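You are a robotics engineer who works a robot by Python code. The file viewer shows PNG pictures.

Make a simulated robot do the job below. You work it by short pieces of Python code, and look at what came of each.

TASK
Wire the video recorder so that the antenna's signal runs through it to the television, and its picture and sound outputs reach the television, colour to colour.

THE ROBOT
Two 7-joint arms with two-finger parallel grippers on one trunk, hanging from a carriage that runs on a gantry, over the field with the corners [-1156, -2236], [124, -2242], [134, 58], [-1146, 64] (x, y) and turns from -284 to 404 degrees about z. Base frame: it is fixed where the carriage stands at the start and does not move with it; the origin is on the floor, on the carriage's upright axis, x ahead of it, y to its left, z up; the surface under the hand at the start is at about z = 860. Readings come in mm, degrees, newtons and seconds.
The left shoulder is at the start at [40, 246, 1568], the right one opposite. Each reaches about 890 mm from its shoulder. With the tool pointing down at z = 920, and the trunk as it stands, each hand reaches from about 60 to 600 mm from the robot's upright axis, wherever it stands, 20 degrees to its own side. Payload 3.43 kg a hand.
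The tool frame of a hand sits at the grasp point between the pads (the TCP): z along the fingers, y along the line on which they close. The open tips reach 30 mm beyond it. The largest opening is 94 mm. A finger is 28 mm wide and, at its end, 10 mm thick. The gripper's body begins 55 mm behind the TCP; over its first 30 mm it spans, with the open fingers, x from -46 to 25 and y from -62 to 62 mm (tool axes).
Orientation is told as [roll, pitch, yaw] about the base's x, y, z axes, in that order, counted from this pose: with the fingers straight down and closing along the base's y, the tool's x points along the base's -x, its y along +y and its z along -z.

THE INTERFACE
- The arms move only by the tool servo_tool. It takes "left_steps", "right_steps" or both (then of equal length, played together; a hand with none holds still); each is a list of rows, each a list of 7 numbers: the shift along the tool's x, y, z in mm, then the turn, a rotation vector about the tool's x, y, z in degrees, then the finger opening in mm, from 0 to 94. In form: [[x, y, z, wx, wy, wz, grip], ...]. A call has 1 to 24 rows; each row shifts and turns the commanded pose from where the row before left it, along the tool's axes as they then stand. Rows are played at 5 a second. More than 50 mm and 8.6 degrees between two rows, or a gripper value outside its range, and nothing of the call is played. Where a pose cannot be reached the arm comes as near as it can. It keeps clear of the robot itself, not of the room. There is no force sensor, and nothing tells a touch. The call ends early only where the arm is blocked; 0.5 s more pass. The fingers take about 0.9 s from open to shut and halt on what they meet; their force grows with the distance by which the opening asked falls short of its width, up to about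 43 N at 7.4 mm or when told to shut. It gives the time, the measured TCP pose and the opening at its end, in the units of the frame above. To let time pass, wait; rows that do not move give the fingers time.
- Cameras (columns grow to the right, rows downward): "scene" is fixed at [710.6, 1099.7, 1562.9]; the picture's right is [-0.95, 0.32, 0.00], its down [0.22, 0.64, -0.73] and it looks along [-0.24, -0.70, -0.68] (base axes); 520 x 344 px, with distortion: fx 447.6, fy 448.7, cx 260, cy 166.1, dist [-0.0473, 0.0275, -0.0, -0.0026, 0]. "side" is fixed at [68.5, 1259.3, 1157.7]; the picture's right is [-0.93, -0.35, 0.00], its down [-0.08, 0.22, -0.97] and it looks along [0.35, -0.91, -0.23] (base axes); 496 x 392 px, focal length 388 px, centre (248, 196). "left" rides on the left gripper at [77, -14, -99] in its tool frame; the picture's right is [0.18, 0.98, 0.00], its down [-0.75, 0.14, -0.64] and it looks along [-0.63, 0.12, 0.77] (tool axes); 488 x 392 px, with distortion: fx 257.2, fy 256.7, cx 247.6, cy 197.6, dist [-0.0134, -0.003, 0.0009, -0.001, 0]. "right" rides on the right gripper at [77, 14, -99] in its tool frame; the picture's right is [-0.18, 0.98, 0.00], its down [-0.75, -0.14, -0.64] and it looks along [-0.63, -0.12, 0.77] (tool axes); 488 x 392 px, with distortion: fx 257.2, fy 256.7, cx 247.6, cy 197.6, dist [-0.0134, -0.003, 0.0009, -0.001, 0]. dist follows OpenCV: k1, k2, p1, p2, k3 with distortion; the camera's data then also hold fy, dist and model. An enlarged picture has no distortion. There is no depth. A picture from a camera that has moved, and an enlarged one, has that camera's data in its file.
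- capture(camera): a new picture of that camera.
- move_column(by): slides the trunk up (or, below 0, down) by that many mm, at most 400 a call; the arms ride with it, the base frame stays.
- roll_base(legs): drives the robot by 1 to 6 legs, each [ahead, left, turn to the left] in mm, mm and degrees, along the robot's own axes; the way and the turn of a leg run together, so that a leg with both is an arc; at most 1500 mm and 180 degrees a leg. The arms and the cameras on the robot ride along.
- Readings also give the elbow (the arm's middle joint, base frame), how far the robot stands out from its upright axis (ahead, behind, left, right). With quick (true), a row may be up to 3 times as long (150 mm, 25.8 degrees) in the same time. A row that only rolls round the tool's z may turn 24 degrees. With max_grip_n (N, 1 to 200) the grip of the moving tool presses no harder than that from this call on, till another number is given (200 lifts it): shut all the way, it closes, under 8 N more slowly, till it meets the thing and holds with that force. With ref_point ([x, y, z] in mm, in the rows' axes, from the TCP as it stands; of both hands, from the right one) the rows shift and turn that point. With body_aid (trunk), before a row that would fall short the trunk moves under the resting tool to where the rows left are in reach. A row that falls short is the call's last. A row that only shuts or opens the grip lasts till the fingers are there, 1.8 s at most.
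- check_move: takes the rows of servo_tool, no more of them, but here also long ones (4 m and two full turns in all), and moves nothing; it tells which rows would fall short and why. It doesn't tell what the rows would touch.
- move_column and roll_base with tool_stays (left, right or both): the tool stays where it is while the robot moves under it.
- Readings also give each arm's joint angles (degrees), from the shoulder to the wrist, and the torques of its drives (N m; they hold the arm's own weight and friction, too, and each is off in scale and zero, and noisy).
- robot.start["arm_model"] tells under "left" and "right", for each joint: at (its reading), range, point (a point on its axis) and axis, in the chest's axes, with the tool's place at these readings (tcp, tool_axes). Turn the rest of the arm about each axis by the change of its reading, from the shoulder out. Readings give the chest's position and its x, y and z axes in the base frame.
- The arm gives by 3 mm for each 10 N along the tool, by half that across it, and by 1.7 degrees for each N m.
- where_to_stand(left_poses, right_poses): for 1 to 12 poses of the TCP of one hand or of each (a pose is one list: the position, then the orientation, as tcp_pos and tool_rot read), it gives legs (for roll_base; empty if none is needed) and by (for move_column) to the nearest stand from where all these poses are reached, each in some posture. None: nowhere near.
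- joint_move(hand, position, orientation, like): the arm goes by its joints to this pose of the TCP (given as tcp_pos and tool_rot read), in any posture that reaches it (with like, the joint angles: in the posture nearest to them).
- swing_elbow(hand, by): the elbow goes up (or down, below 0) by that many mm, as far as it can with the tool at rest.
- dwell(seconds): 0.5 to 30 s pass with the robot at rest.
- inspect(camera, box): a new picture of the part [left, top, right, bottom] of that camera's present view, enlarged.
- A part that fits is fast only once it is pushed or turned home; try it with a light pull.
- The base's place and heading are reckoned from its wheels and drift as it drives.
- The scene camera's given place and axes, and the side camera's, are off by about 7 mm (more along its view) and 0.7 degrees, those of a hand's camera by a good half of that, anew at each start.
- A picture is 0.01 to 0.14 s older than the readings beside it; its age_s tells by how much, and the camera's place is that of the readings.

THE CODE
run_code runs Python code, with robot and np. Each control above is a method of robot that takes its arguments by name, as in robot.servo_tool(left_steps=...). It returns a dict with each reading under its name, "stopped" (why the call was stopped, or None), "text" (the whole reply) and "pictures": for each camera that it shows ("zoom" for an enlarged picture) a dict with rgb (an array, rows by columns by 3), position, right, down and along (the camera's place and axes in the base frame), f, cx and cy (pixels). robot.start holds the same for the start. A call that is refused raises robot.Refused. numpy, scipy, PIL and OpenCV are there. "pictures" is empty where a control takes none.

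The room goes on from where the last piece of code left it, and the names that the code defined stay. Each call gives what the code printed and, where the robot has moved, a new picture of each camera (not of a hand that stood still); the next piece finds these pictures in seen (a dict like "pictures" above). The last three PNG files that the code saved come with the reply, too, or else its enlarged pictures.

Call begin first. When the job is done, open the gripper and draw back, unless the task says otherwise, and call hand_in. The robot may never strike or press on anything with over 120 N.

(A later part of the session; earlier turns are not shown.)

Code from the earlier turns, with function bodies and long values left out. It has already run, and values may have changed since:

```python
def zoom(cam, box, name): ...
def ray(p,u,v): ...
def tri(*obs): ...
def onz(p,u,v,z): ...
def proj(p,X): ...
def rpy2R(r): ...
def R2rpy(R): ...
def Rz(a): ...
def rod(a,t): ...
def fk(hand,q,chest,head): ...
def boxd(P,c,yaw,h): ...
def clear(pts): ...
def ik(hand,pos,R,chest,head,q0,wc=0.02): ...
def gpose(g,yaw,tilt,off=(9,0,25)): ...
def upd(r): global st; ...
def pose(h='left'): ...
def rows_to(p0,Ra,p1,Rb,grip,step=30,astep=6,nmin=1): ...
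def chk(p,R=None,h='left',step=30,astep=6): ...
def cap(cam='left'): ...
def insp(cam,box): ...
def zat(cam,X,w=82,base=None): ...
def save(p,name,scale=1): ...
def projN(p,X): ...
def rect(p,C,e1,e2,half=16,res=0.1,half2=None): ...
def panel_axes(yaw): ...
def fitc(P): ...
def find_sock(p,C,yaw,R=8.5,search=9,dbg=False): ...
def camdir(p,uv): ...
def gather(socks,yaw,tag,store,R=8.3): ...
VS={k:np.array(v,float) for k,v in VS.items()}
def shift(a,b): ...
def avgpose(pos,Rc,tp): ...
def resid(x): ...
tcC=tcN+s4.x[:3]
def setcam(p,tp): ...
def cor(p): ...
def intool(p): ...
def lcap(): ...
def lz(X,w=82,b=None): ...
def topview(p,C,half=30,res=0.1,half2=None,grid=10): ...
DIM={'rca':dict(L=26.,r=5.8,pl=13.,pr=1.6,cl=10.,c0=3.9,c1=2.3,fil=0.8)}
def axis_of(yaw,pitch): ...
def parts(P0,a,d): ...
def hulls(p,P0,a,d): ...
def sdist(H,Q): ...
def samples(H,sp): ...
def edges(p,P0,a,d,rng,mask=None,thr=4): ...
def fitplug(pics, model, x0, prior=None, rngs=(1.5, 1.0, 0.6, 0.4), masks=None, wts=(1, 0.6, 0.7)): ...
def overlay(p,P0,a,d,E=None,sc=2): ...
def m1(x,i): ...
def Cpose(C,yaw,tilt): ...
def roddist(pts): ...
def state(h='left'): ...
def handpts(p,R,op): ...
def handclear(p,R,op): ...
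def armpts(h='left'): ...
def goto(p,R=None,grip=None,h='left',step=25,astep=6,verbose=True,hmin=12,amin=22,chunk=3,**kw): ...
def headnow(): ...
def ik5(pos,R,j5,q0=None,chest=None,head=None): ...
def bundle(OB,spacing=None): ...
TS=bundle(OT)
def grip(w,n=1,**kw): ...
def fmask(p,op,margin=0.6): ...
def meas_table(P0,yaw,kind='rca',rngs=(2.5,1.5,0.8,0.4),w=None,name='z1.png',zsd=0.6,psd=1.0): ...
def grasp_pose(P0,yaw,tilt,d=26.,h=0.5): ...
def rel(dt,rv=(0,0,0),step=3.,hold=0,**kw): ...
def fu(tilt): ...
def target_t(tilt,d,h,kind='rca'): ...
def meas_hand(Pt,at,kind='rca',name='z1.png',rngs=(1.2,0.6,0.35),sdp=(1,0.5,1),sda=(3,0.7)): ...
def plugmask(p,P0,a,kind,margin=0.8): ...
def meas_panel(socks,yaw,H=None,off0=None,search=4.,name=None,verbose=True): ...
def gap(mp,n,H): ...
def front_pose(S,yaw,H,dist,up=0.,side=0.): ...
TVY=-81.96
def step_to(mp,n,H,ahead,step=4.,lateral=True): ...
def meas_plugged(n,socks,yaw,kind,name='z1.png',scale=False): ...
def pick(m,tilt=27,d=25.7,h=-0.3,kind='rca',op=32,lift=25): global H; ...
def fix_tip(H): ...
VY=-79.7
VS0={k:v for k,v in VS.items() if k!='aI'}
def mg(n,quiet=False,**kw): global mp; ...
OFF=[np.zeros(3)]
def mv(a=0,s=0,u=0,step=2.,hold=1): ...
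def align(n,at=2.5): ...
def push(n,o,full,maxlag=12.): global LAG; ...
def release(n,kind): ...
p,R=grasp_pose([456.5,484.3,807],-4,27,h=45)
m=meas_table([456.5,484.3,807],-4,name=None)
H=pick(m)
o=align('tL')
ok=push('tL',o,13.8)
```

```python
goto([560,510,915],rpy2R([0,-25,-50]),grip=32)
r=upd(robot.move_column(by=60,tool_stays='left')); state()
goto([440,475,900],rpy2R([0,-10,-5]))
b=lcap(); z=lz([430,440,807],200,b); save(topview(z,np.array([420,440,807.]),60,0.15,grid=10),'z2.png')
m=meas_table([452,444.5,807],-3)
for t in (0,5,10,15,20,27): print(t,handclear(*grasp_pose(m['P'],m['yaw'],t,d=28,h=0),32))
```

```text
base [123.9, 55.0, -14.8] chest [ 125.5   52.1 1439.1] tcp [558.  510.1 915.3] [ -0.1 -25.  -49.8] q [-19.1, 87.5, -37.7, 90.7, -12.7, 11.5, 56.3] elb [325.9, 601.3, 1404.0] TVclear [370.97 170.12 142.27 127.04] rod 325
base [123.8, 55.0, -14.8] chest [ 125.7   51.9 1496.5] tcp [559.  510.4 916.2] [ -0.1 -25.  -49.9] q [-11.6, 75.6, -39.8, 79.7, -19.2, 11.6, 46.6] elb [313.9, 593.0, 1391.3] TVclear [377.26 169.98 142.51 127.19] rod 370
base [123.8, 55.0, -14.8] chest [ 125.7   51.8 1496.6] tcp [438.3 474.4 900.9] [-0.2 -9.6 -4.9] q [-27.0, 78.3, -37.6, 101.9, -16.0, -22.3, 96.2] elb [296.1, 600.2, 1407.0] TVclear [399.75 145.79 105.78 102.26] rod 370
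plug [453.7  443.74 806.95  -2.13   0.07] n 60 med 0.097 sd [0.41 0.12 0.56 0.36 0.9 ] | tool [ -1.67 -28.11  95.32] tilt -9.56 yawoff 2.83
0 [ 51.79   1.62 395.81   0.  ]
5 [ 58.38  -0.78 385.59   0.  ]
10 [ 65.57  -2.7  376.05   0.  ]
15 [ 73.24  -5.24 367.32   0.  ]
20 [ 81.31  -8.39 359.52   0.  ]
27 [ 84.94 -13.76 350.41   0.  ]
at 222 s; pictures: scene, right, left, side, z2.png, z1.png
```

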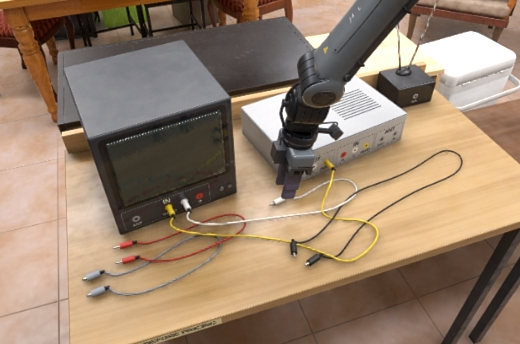

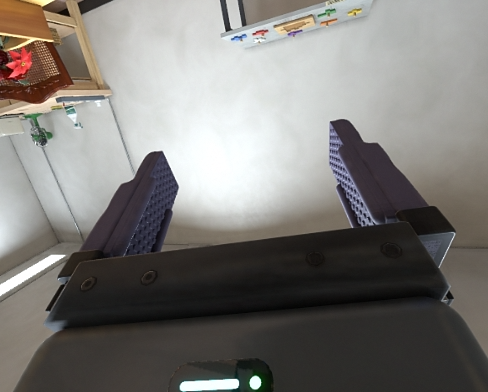

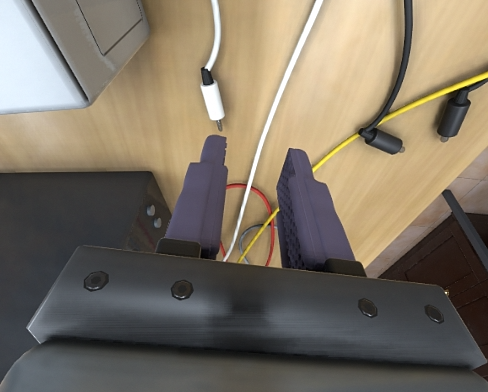

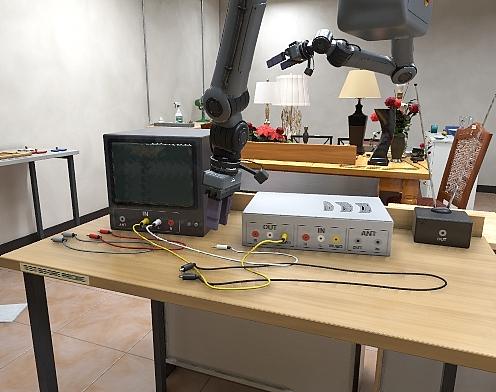

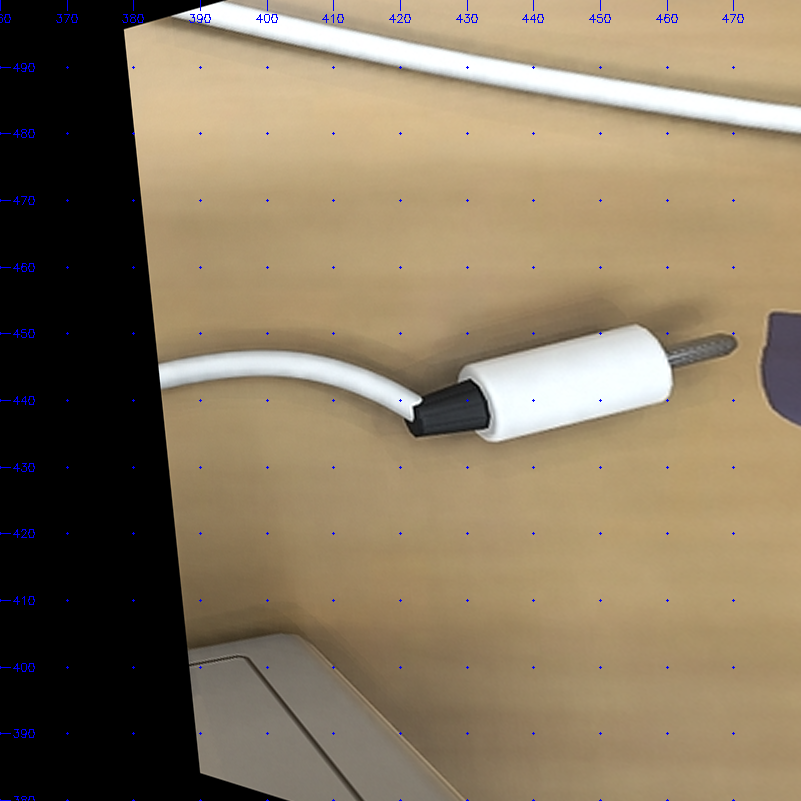

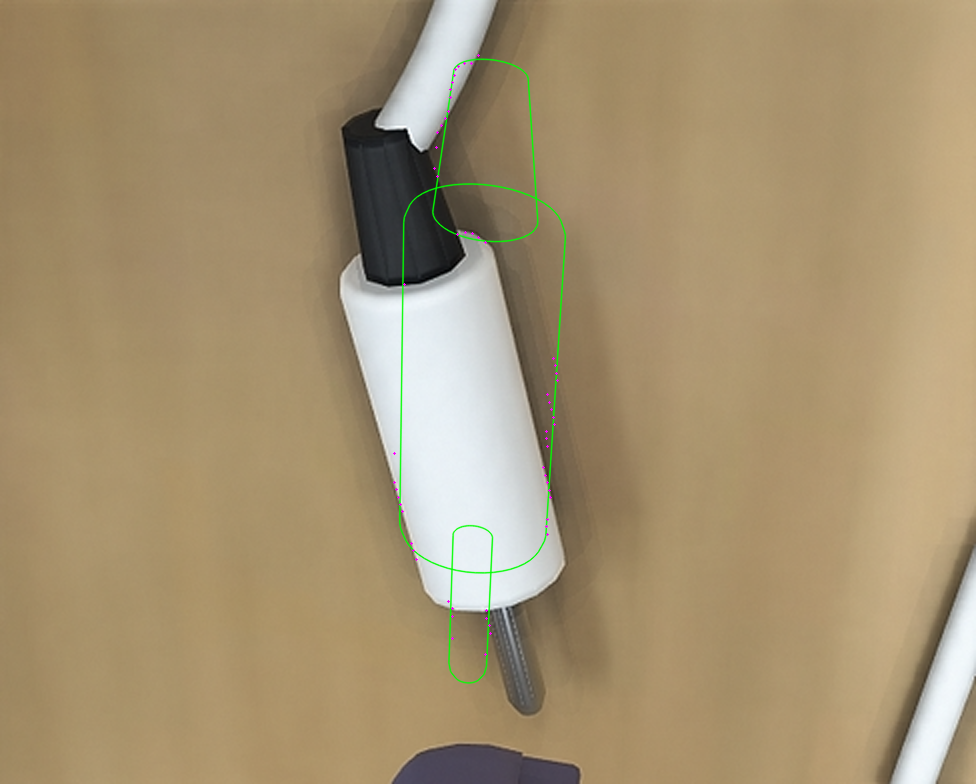

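```python
m=meas_table([457,445.4,807],13,name=None)
def fix_tip(H):
    f,u=fu(H['tilt']); e1=np.cross(f,u); k={'rca':1.5,'coax':KCOAX}[H['kind']]
    tip=H['Pt']+DIM[H['kind']]['pl']*H['at']; tip[1]=0.5*tip[1]-0.02
    r_=H['Pt']-tcC; r_/=np.linalg.norm(r_); H['tip']=tip+k*r_; print(' tip used',H['tip'],'corr f,s,u',k*np.array([r_@f,r_@e1,r_@u]))
KCOAX=0.
for t in (0,4,8): print(t,handclear(*grasp_pose(m['P'],m['yaw'],t,d=29,h=0),32))
p,R=grasp_pose(m['P'],m['yaw'],4,d=29,h=40); goto(p,R)
m=meas_table(m['P'],m['yaw'],name=None)
H=pick(m,tilt=4,d=29,h=0.0)
```

```text
plug [456.73 445.68 807.47  13.67   0.32] n 208 med 0.015 sd [0.24 0.07 0.36 0.21 0.59] | tool [ -4.57 -25.92  95.28] tilt -9.25 yawoff 18.62
0 [ 51.13  18.23 394.64   0.  ]
4 [ 55.43  12.53 385.24   0.  ]
8 [ 58.98   7.24 376.26   0.  ]
base [123.8, 55.0, -14.8] chest [ 125.8   52.  1496.6] tcp [442.8 442.7 871.4] [ 0.1 -4.2 13.4] q [-19.7, 67.1, -34.5, 96.8, -31.7, -28.7, 112.5] elb [283.7, 580.8, 1349.7] TVclear [361.51  92.45  63.67  66.74] rod 370
plug [456.65 446.51 807.49  13.66   0.13] n 201 med 0.026 sd [0.23 0.11 0.36 0.17 0.59] | tool [-10.5    0.63  64.42] tilt -4.10 yawoff 0.27
base [123.8, 55.0, -14.8] chest [ 125.8   51.9 1496.6] tcp [438.9 440.7 839.8] [ 0.1 -4.2 13.8] q [-17.9, 62.2, -36.1, 90.8, -29.7, -28.5, 108.1] elb [273.3, 567.4, 1321.1] TVclear [343.43  85.93  66.49  69.64] rod 367
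plug [456.23 446.16 807.09  13.48   0.25] n 188 med 0.023 sd [0.26 0.12 0.32 0.17 0.52] | tool [-16.4    0.78  34.29] tilt -3.96 yawoff -0.35
plug [456.89 446.42 807.18  13.52   0.31] n 188 med 0.023 sd [0.26 0.12 0.3  0.17 0.51] | tool [-15.72  -0.27  26.47] tilt -3.85 yawoff -0.36
 residual f,y,u 0.40066808936995724 -0.2734904010444311 -0.3727289594237033
plug [456.89 446.42 807.19  13.49   0.33] n 188 med 0.022 sd [0.26 0.12 0.3  0.17 0.5 ] | tool [-15.38  -0.22  26.73] tilt -3.89 yawoff -0.33
in hand [-15.08   0.05  26.44   4.33   0.15] n 43 med 0.053 sd [0.6  0.26 0.72 0.98 0.52] tip [-28.84   0.08  27.48] open 10.5
 tip used [-29.74   0.19  28.67] corr f,s,u [ 0.99 -0.17 -1.12]
at 230 s; pictures: scene, left, side, z1.png, z2.png
```

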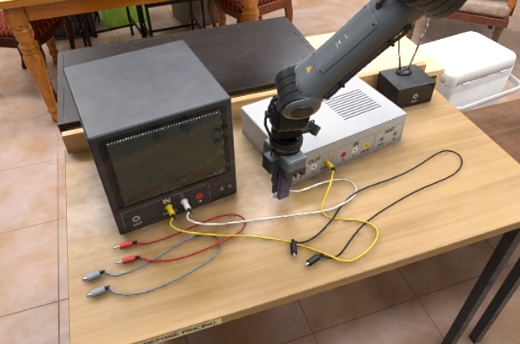

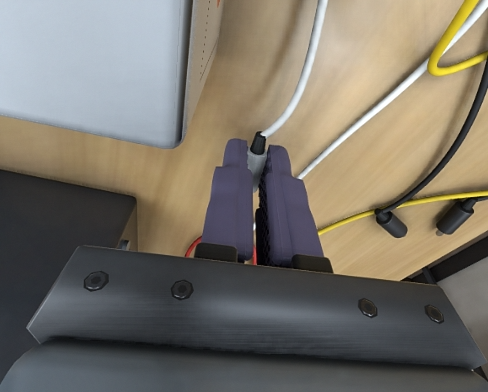

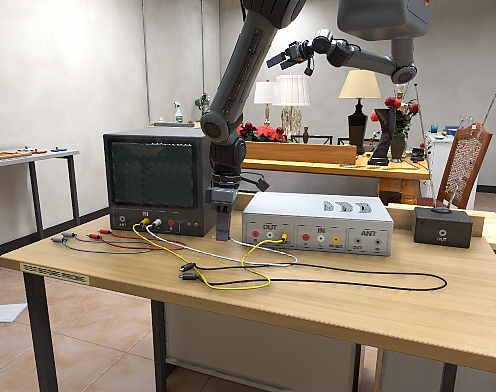

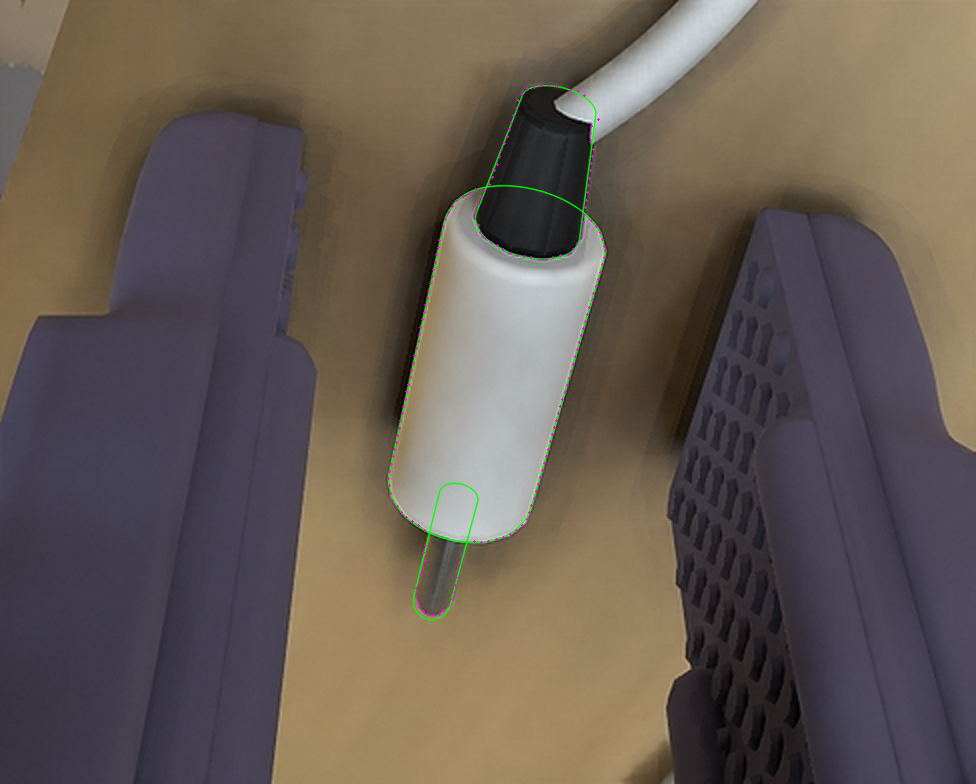

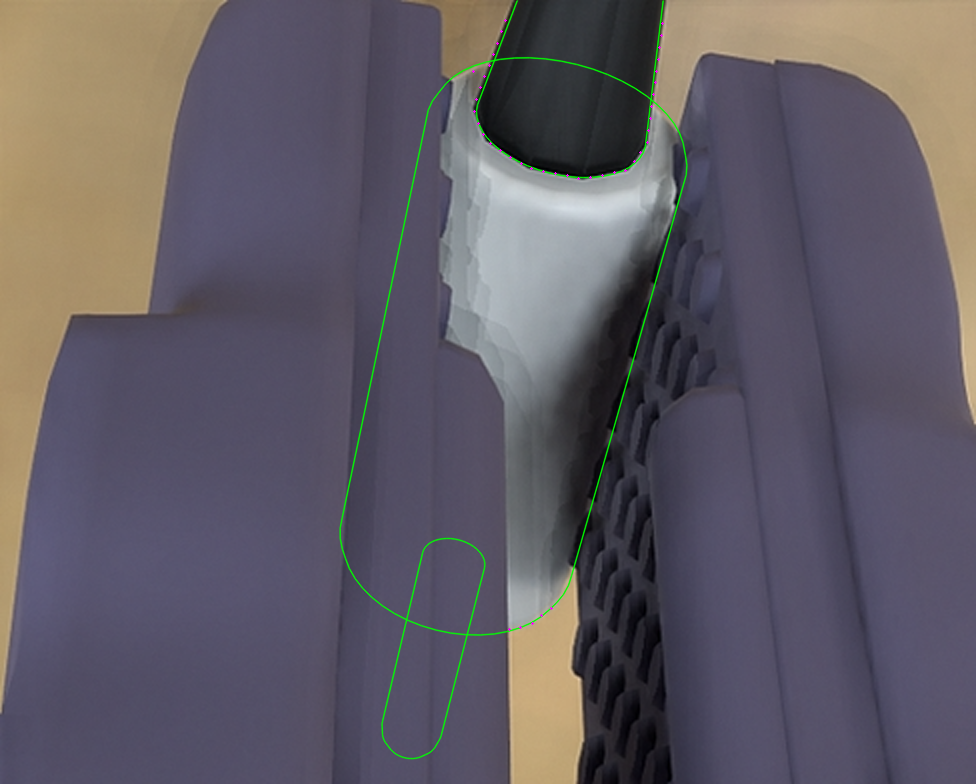

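```python
H['Pt']=np.array([-15.25,0,26.6]); H['tilt']=4.15; H['at']=fu(4.15)[0]; fix_tip(H)
goto([410,470,885],rpy2R([0,-4,-25]),step=15)
goto(*front_pose(VS['oL'],VY,H,35,up=20),step=15)
goto(*front_pose(VS['oL'],VY,H,12,up=15),step=10)
goto(*front_pose(VS['oL'],VY,H,10,up=0),step=6)
CUR=(VS0,VY); OFF[0]=np.zeros(3); mg('oL',name='z1.png')
H2=meas_hand(H['Pt'],H['at'],name='z2.png')
zs0=zat('side',VS['oL']+[0,20,0],80); save(zs0,'z3.png',2)
```

```text
tip used [-29.91   0.15  28.79] corr f,s,u [ 0.98 -0.17 -1.12]
base [123.8, 55.0, -14.8] chest [ 125.7   52.  1496.6] tcp [411.4 470.9 884.5] [ -0.2  -4.  -25.1] q [-23.2, 76.0, -41.0, 99.5, -22.2, -20.4, 77.1] elb [295.4, 595.5, 1393.8] TVclear [391.16 138.27 109.64 111.51] rod 370
base [123.8, 55.0, -14.8] chest [ 125.6   51.9 1496.6] tcp [322.9 460.6 881.4] [  0.   -4.1 -79.8] q [-27.3, 78.9, -51.4, 104.8, -10.1, -20.6, 22.6] elb [289.1, 601.0, 1408.8] TVclear [403.19 192.13 176.2  179.97] rod 370
base [123.8, 55.0, -14.8] chest [ 125.7   51.9 1496.6] tcp [331.1 435.5 879.4] [  0.   -4.  -79.7] q [-25.3, 76.3, -50.6, 105.9, -13.1, -24.0, 22.8] elb [286.6, 597.4, 1394.7] TVclear [395.46 174.79 161.35 165.46] rod 370
base [123.8, 55.0, -14.8] chest [ 125.8   51.9 1496.6] tcp [327.  435.1 860.9] [ -0.1  -4.  -79.7] q [-24.6, 73.2, -51.0, 102.7, -13.1, -23.7, 20.9] elb [278.8, 596.6, 1375.6] TVclear [387.49 173.13 164.07 168.32] rod 370
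  gap [10.77 -2.29  1.2 ] ang [-0.14 -0.13] off [ 0.12  0.25 -0.56] tq2,6 13.22 -0.02
in hand [-14.9   -0.05  26.54   5.03   0.16] n 42 med 0.053 sd [0.58 0.28 0.71 0.93 0.55] tip [-28.65  -0.01  27.75] open 10.5
at 237 s; pictures: scene, left, side, z1.png, z2.png, z3.png
```

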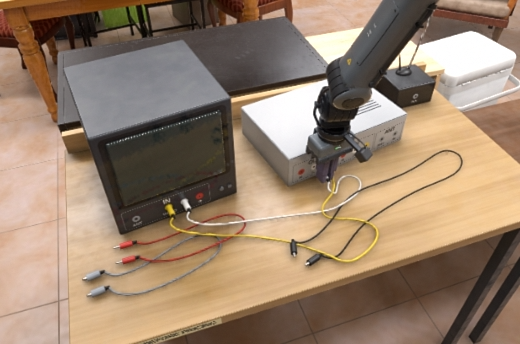

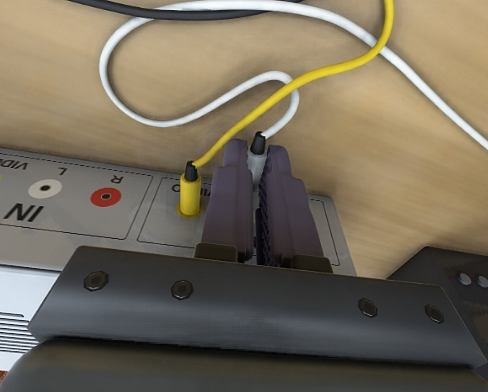

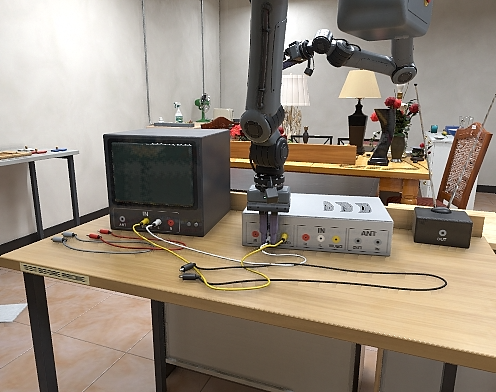

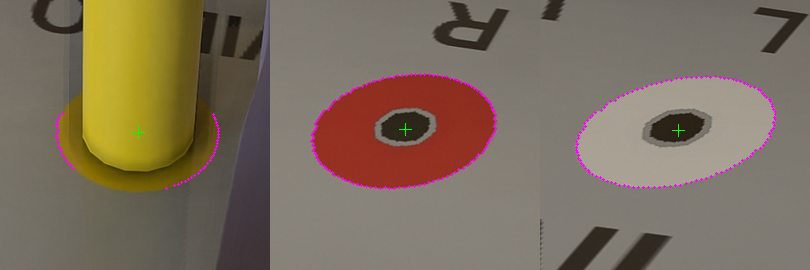

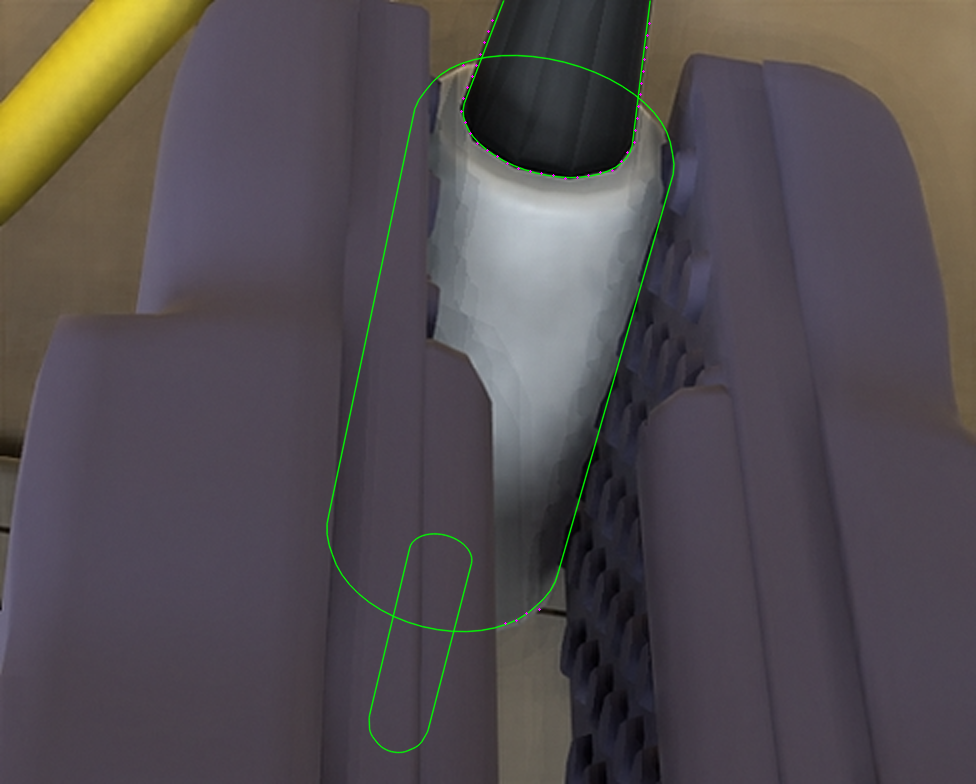

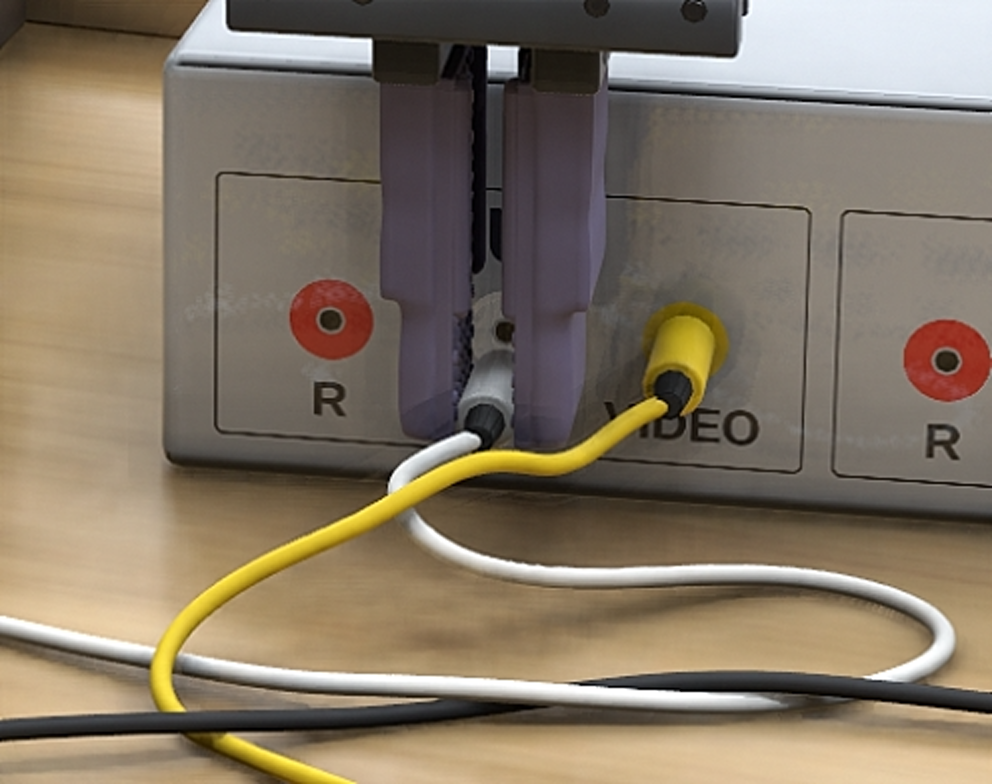

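```python
o=align('oL'); ok=push('oL',o,13.8)
H2=meas_hand(H['Pt'],H['at'],name='z2.png')
if ok:
    release('oL','rca'); meas_plugged('oL',VS0,VY,'rca')
zs0=zat('side',VS['oL']+[0,20,0],80); save(zs0,'z3.png',2)
```

```text
gap [10.74 -2.3   1.17] ang [-0.13 -0.13] off [ 0.13  0.27 -0.57] tq2,6 13.22 -0.02
  gap [ 7.18 -0.24  0.12] ang [-0.14 -0.13] off [-0.1  -1.02 -0.39] tq2,6 12.65 -0.1
  gap [2.08 0.55 0.19] ang [-0.18 -0.08] off [ 0.69 -0.97  0.19] tq2,6 12.61 -0.05
  gap [ 2.47 -0.24  0.15] ang [-0.2  -0.12] off [-0.54 -0.68 -0.3 ] tq2,6 13.3 0.05
cmd 1.5  gap [1.07 0.06 0.32] ang [-0.17 -0.13] off [-0.22 -0.6   0.09] tq2,6 12.77 0.03
cmd 0.5  gap [ 0.38 -0.28 -0.38] ang [-0.19 -0.09] off [-0.58 -0.46  0.75] tq2,6 12.35 0.09
cmd -0.5  gap [-1.01  0.3  -0.21] ang [-0.17 -0.13] off [-0.12 -0.63 -0.28] tq2,6 12.64 -0.07
cmd -1.5  gap [-1.8  -0.08 -0.38] ang [-0.22 -0.09] off [-1.04 -1.18 -0.56] tq2,6 12.38 -0.05
cmd -3.0  gap [-2.91 -0.05  0.24] ang [-0.15 -0.18] off [-0.44 -1.24  0.13] tq2,6 12.24 0.07
cmd -4.5  gap [-3.48 -0.02  0.21] ang [-0.14 -0.19] off [-0.28 -1.2   0.15] tq2,6 11.99 0.22
cmd -6.0  gap [-4.37 -0.02  0.2 ] ang [-0.15 -0.25] off [-0.76  0.11  1.59] tq2,6 11.03 0.52
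cmd -7.5  gap [-7.52 -0.03  0.06] ang [-0.03  0.1 ] off [ 0.66 -0.83 -0.11] tq2,6 12.14 0.61
cmd -9.0  gap [-7.61 -0.03  0.21] ang [-0.02  0.  ] off [ 0.63 -0.76 -0.06] tq2,6 11.29 0.59
cmd -10.5  gap [-8.27 -0.04  0.28] ang [-0.02 -0.23] off [ 0.14 -0.25  0.09] tq2,6 10.85 0.9
cmd -12.0  gap [-8.43 -0.04  0.25] ang [-0.03 -0.32] off [ 0.12 -0.28  0.17] tq2,6 10.28 0.99
cmd -13.5  gap [-9.23 -0.03  0.3 ] ang [-0.01 -0.39] off [-0.34 -0.36  0.41] tq2,6 8.97 1.32
cmd -15.0  gap [-9.44 -0.04  0.24] ang [-0.02 -0.48] off [-0.31 -0.35  0.36] tq2,6 8.42 1.42
cmd -16.5  gap [-9.94 -0.05  0.2 ] ang [ 0.   -0.54] off [ 0.81 -0.49  0.04] tq2,6 8.42 1.76
cmd -18.0  gap [-10.43  -0.03   0.28] ang [ 0.   -0.74] off [ 0.27 -0.54  0.77] tq2,6 7.12 1.97
cmd -19.5  gap [-14.21  -0.01   0.23] ang [ 0.01 -0.46] off [-0.04 -0.79  0.47] tq2,6 8.17 1.6
cmd -21.0  gap [-14.4   -0.03   0.23] ang [-0.   -0.64] off [-0.2  -1.15  0.78] tq2,6 8.08 1.95
cmd -22.5  gap [-14.4   -0.01   0.25] ang [-0.02 -0.7 ] off [-0.16 -1.14  0.71] tq2,6 7.59 2.1
HOME
in hand [-14.98   0.06  26.24   4.29   0.17] n 43 med 0.046 sd [0.56 0.26 0.68 0.94 0.51] tip [-28.74   0.1   27.28] open 10.5
  gap [-14.41  -0.02   0.17] ang [-0.01  0.03] off [-0.48 -0.05  1.09] tq2,6 12.71 0.42
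  gap [-14.44  -0.02   0.16] ang [-0.01  0.22] off [-0.04 -0.19  1.31] tq2,6 14.04 0.03
oL body gap to panel, side, up, yaw, pitch [-0.4  -0.01  0.11  0.02  0.86] 166 med 0.060 [0.2  0.06 0.14 0.18 0.56]
at 256 s; pictures: scene, left, side, z2.png, z1.png, z3.png
```

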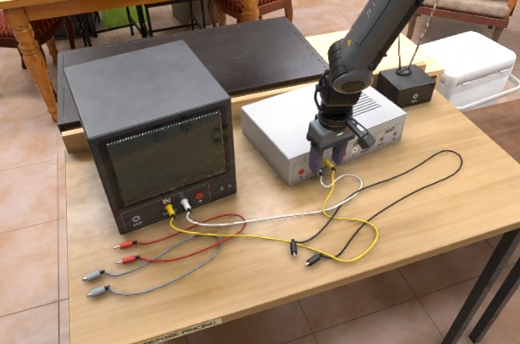

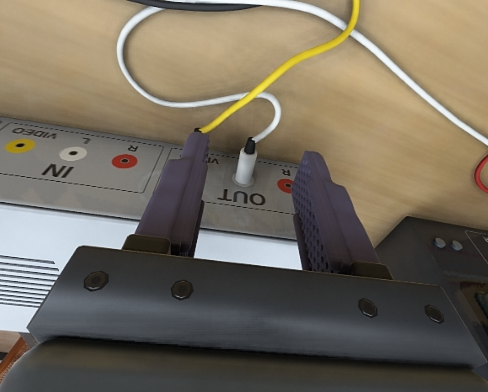

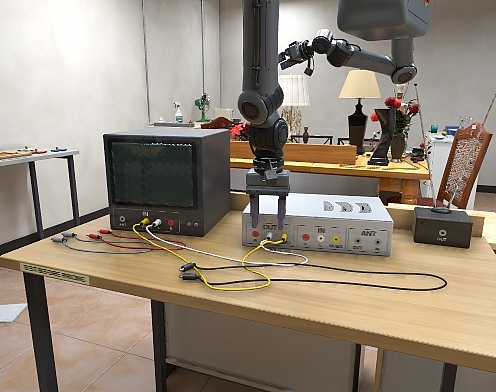

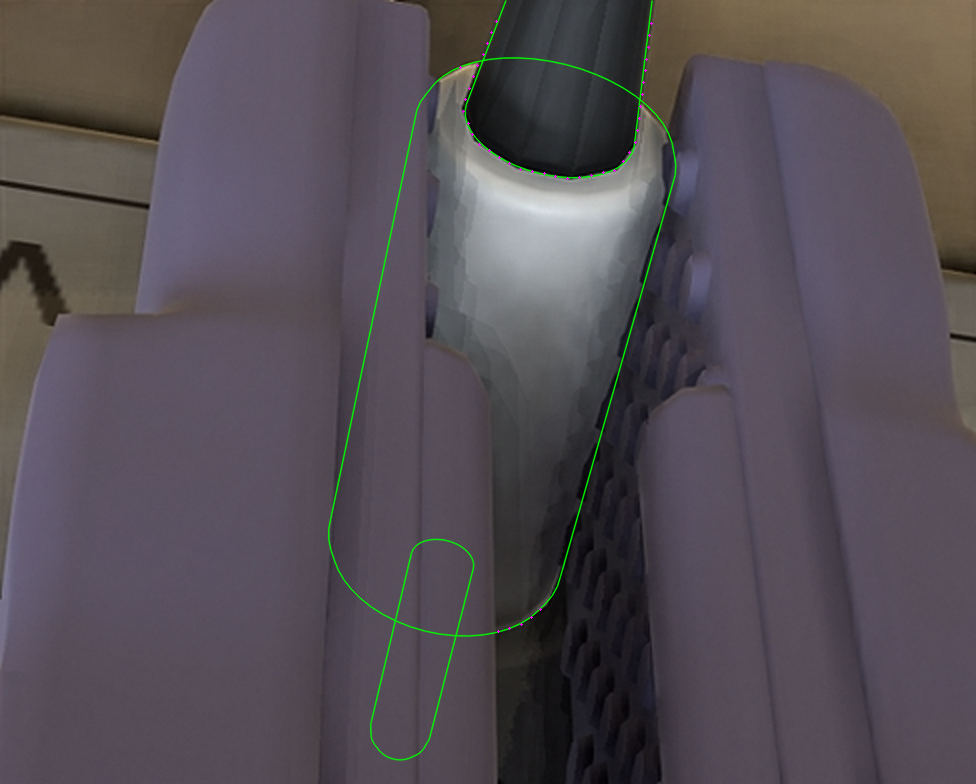

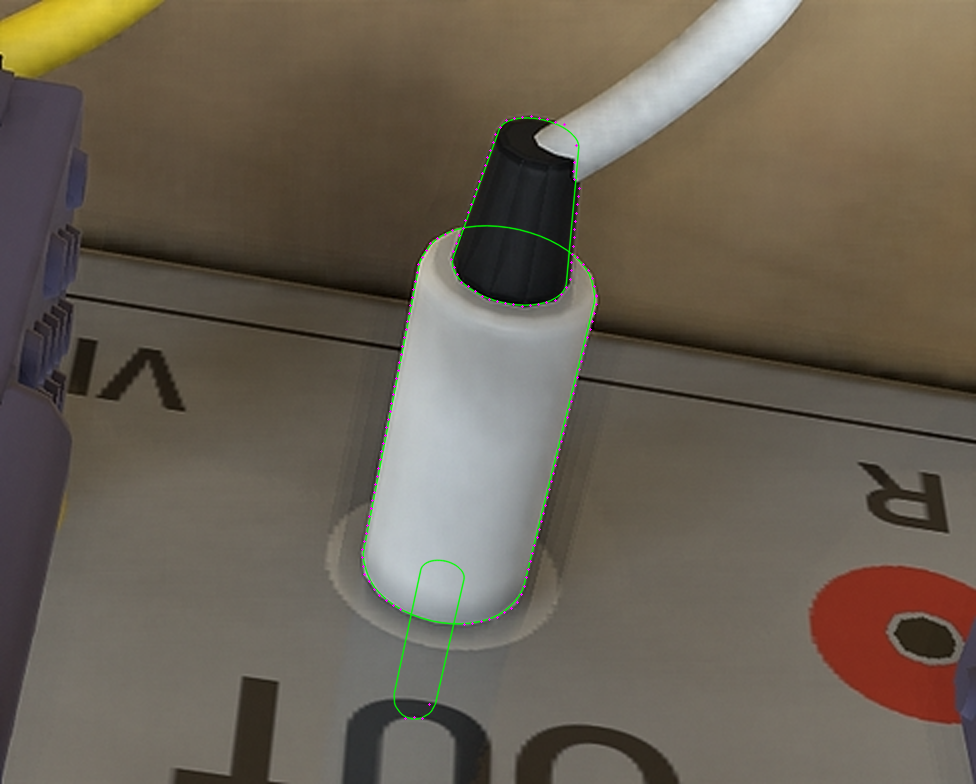

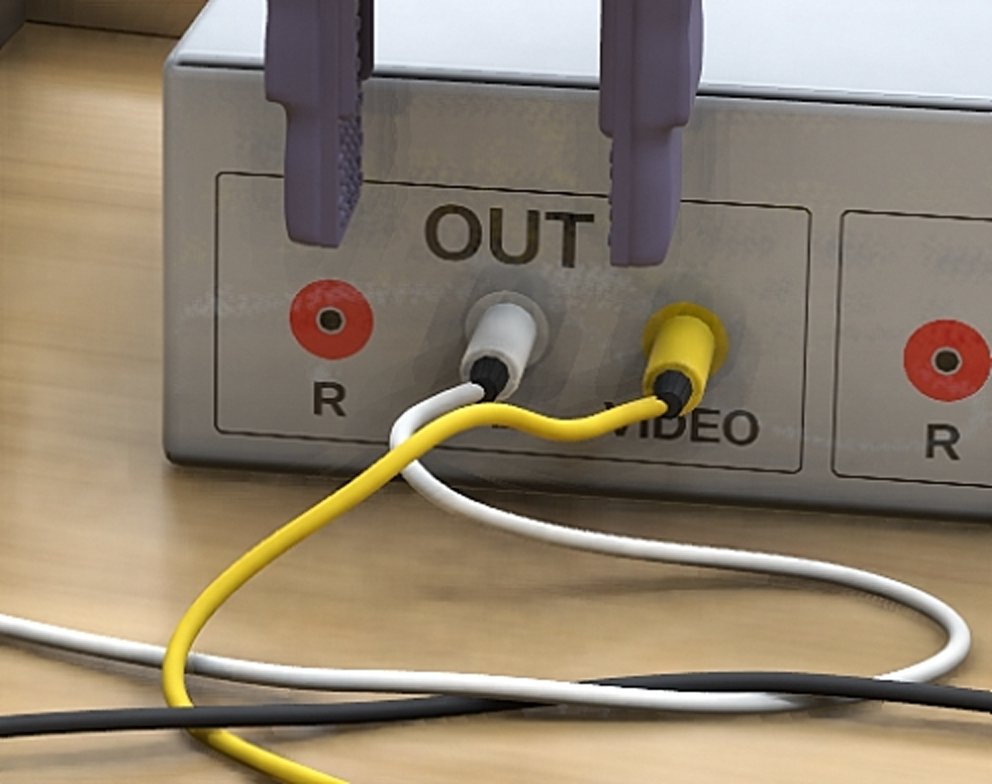

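```python
goto([380,520,950],rpy2R([0,-15,-55]))
goto([600,560,950],rpy2R([0,-25,-20]))
r=upd(robot.roll_base(legs=[[0,0,-18]],tool_stays='left')); state()
r=upd(robot.move_column(by=-80,tool_stays='left')); state()
goto([740,545,930],rpy2R([0,-15,0]),grip=70)
b=lcap(); z=lz([790,520,807],300,b); save(topview(z,np.array([790,520,807.]),120,0.3,grid=20),'z2.png')
S_=cap('scene')
for n,a in [('corner',(70,343)),('edge',(300,297)),('edge',(519,228)),('side',(68,250))]: print(n,onz(S_,*a,809)-[0,10,8])
```

```text
base [123.8, 55.0, -14.8] chest [ 125.6   51.8 1495.6] tcp [379.  520.9 949.6] [ -0.2 -15.  -55.1] q [-32.6, 95.8, -54.5, 105.0, 9.1, -1.1, 52.7] elb [335.4, 602.5, 1491.7] TVclear [435.44 251.12 210.8  194.01] rod 369
base [123.8, 55.0, -14.8] chest [ 125.6   51.9 1495.6] tcp [600.6 561.5 951.4] [  0.  -25.  -19.7] q [-13.6, 81.3, -38.7, 82.3, -12.6, 2.7, 78.7] elb [320.1, 600.0, 1422.7] TVclear [397.65 195.88 163.01 149.96] rod 369
base [123.0, 52.7, -33.0] chest [ 125.6   51.8 1495.6] tcp [600.  561.  951.6] [ -0.1 -25.1 -19.7] q [-38.4, 90.7, -57.8, 82.2, 30.5, 1.5, 106.8] elb [480.3, 519.8, 1466.8] TVclear [363.35 197.48 163.06 149.95] rod 400
base [123.0, 52.7, -33.0] chest [ 124.9   52.  1418.5] tcp [600.1 560.9 951.9] [ -0.1 -25.1 -19.7] q [-40.9, 105.3, -67.0, 93.6, 41.8, -1.8, 113.6] elb [516.7, 491.7, 1457.3] TVclear [327.34 201.72 164.15 150.76] rod 345
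base [123.0, 52.7, -33.0] chest [ 125.2   52.3 1416.2] tcp [741.8 546.3 930.4] [  0.  -14.9  -0.2] q [-41.6, 98.0, -27.1, 76.0, -9.6, 10.4, 126.2] elb [513.3, 495.6, 1422.4] TVclear [303.86 121.08  96.42  92.35] rod 344
corner [908.83 641.49 801.  ]
edge [492.87 686.73 801.  ]
edge [-26.57 689.81 801.  ]
side [906.53 431.21 801.  ]
at 267 s; pictures: scene, right, left, side, z2.png
```

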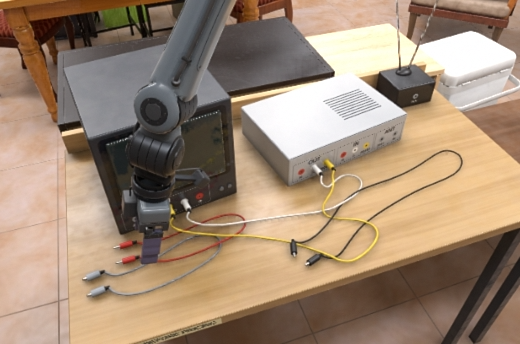

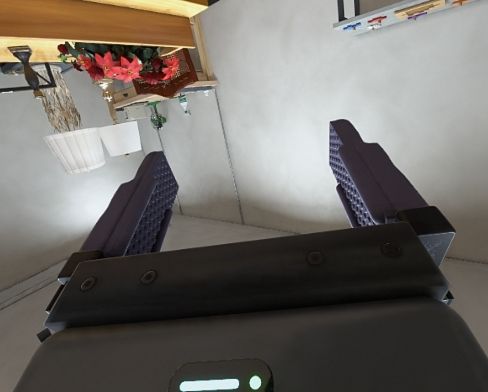

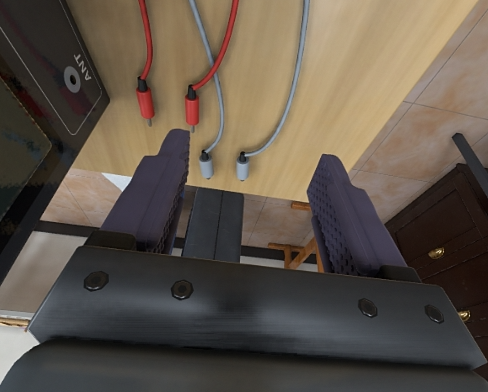

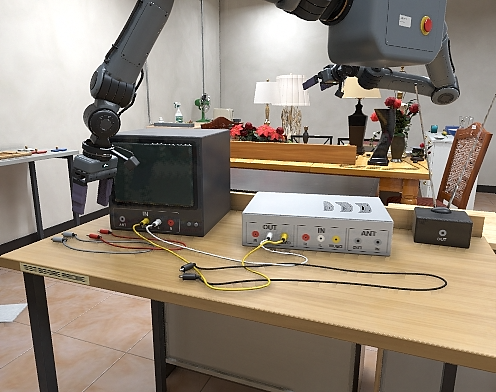

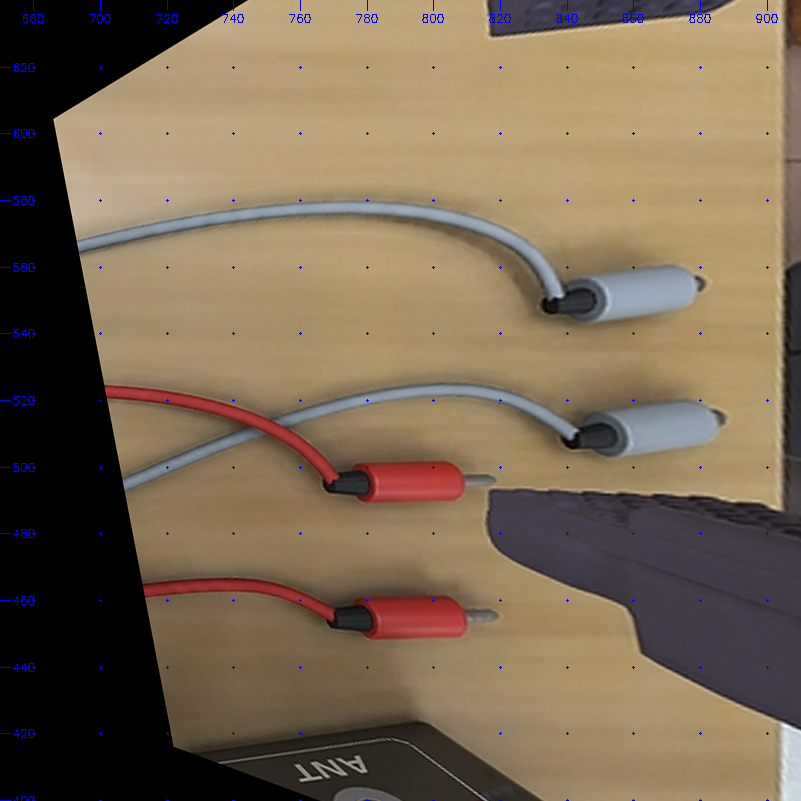

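```python
print(handclear(*grasp_pose([804.7,495.8,807],1,27,h=0),32))
p,R=grasp_pose([804.7,495.8,807],1,27,h=45); goto(p,R,grip=32,hmin=8)
m=meas_table([804.7,495.8,807],1,name='z3.png')
H=pick(m,op=23)
```

```text
[ 13.32 246.55 687.43   0.  ]
base [123.0, 52.6, -33.0] chest [ 125.4   52.4 1416.3] tcp [776.9 496.5 878.4] [ -0.2 -27.1   1.2] q [-27.0, 75.7, -16.7, 72.0, -17.8, -6.4, 103.4] elb [457.1, 516.4, 1321.6] TVclear [235.15  56.85  37.85  40.43] rod 344
plug [805.64 496.06 806.47   1.17   0.48] n 179 med 0.029 sd [0.41 0.07 0.33 0.16 0.41] | tool [ 6.86 -0.18 77.05] tilt -26.63 yawoff 0.07
base [123.0, 52.6, -33.0] chest [ 125.4   52.3 1416.3] tcp [778.4 493.9 843.1] [  0.2 -27.1   0.9] q [-17.5, 68.1, -20.6, 64.2, -19.3, -6.7, 95.0] elb [451.1, 502.5, 1278.8] TVclear [193.74  42.46  34.87  37.71] rod 344
plug [804.37 494.76 807.43   1.23   0.05] n 158 med 0.030 sd [0.5  0.08 0.29 0.18 0.37] | tool [-7.21  0.51 44.12] tilt -27.16 yawoff 0.23
plug [803.12 495.07 806.35   1.38  -0.22] n 152 med 0.032 sd [0.51 0.09 0.27 0.2  0.36] | tool [-10.19   0.05  36.86] tilt -27.35 yawoff 0.31
 residual f,y,u -1.0271016043217847 0.05407080879406065 -1.399251947156719
plug [803.22 495.28 806.61   1.33  -0.15] n 149 med 0.034 sd [0.52 0.09 0.27 0.19 0.36] | tool [-11.16  -0.15  36.66] tilt -27.30 yawoff 0.27
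in hand [-11.43  -0.19  36.69  27.65  -0.2 ] n 69 med 0.040 sd [0.51 0.19 0.65 0.59 0.35] tip [-23.66  -0.24  43.09] open 10.6
 tip used [-24.49   0.02  44.33] corr f,s,u [ 1.31 -0.16 -0.71]
at 277 s; pictures: scene, left, side, z3.png, z1.png, z2.png
```

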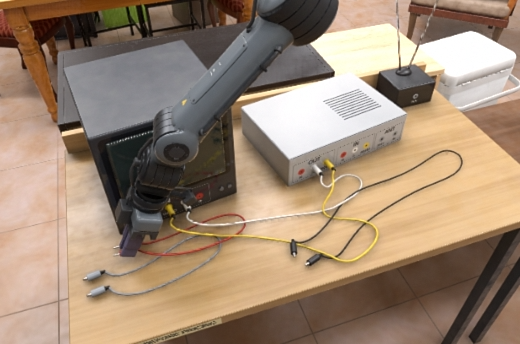

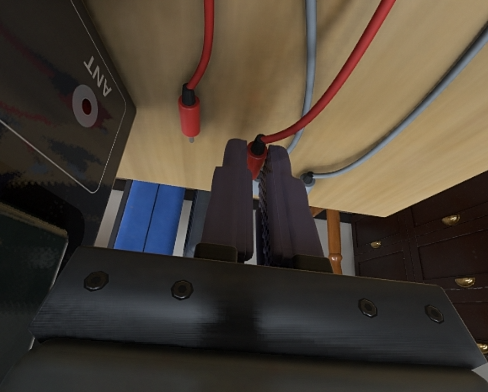

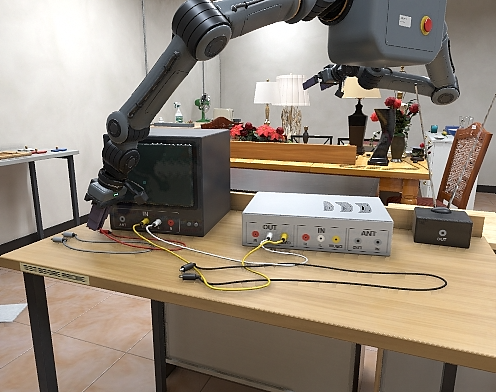

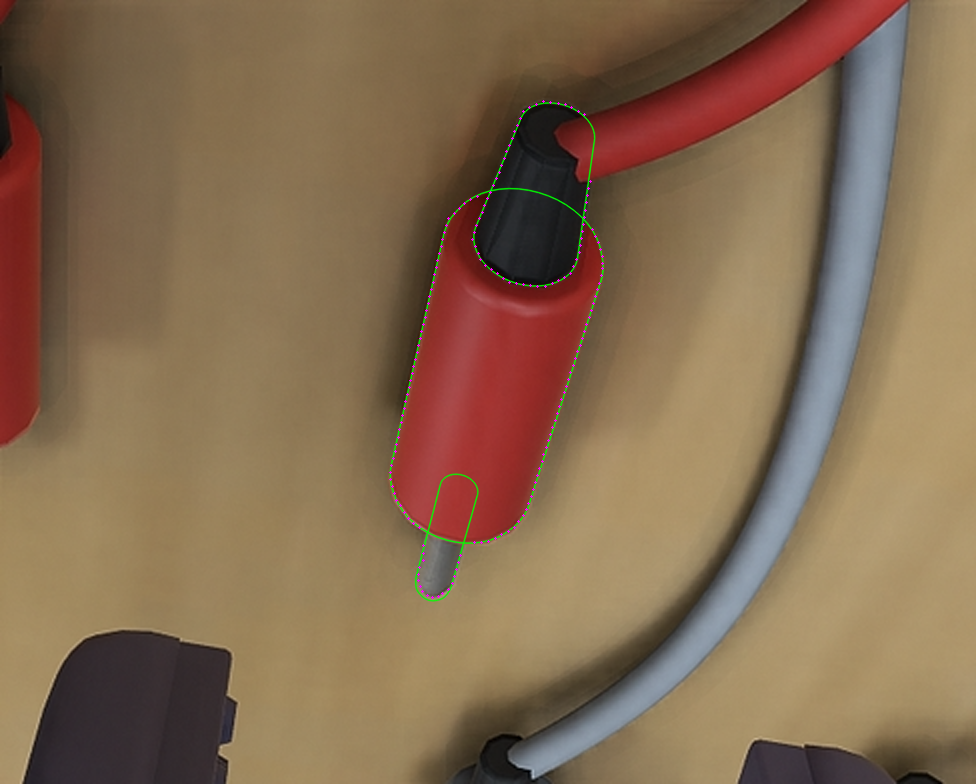

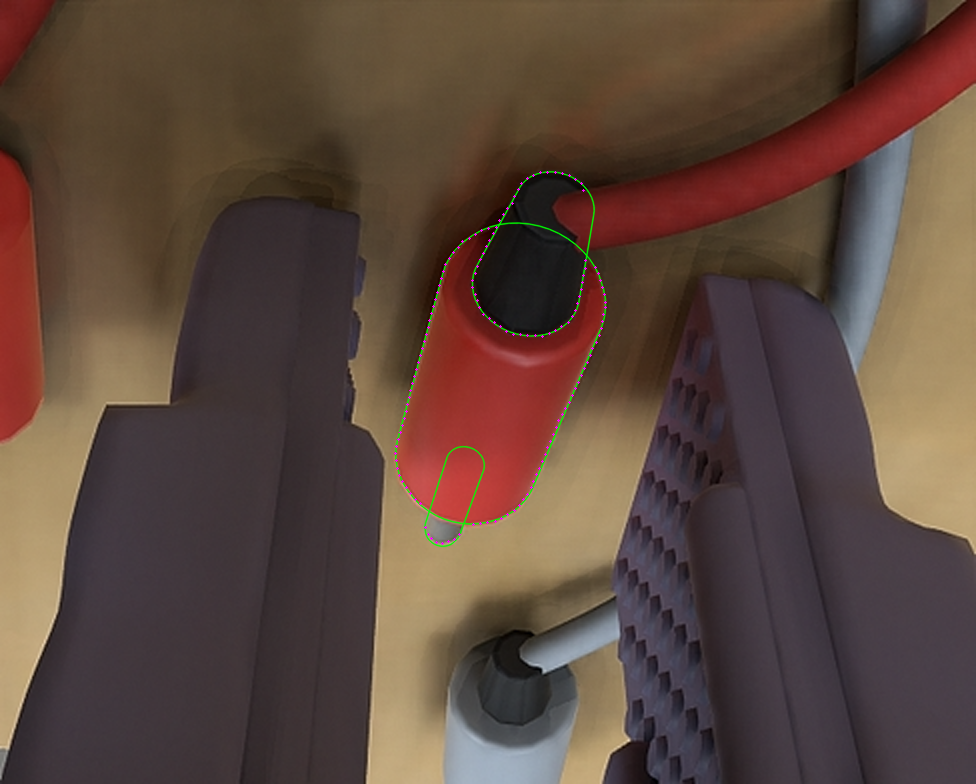

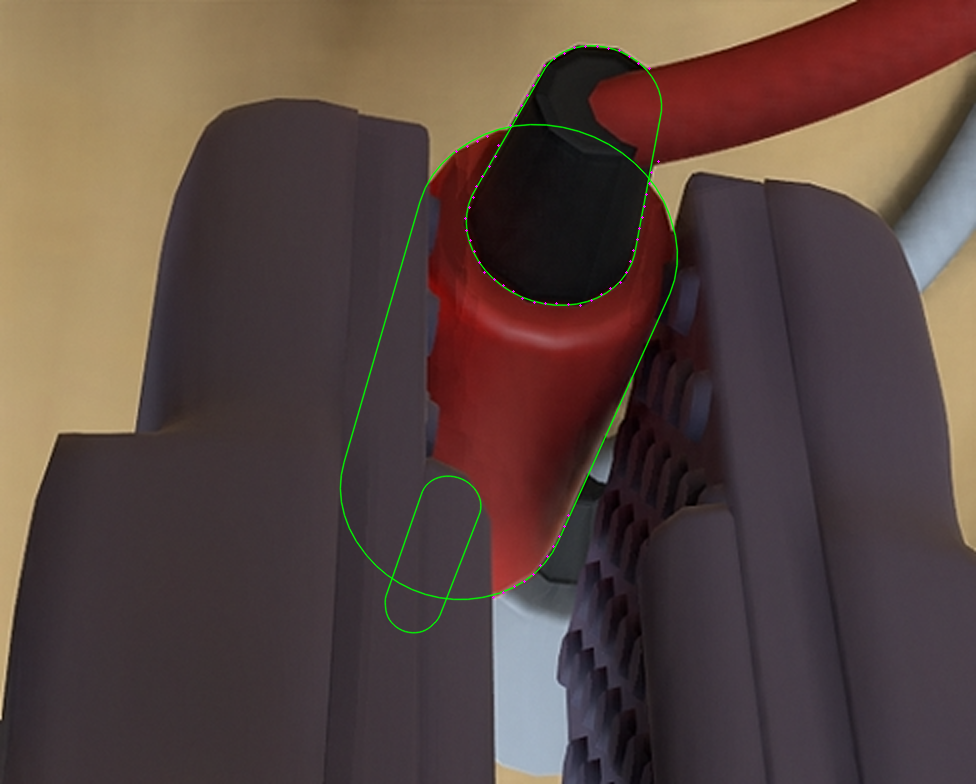

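```python
goto([800,560,940],rpy2R([0,-27,0]),step=15)
goto([810,600,1080],rpy2R([0,-30,0]),step=15)
z=insp('scene',[60,150,300,320]); save(z,'z1.png',2)
```

```text
base [123.1, 52.7, -33.0] chest [ 125.5   52.3 1416. ] tcp [800.7 560.2 939.7] [  0.  -26.7   0.2] q [-43.3, 89.6, -14.0, 68.2, -9.4, 7.1, 116.4] elb [488.9, 512.6, 1388.1] TVclear [283.62 126.53 104.9  100.88] rod 344
base [123.1, 52.7, -33.0] chest [ 125.1   51.2 1419.1] tcp [ 809.4  599.6 1079.5] [  0.2 -30.   -0.2] q [-27.0, 115.1, -58.3, 77.3, 18.7, 12.0, 143.0] elb [523.2, 465.7, 1520.9] TVclear [359.03 246.55 210.51 182.78] rod 346
at 284 s; pictures: scene, left, side, z1.png
```

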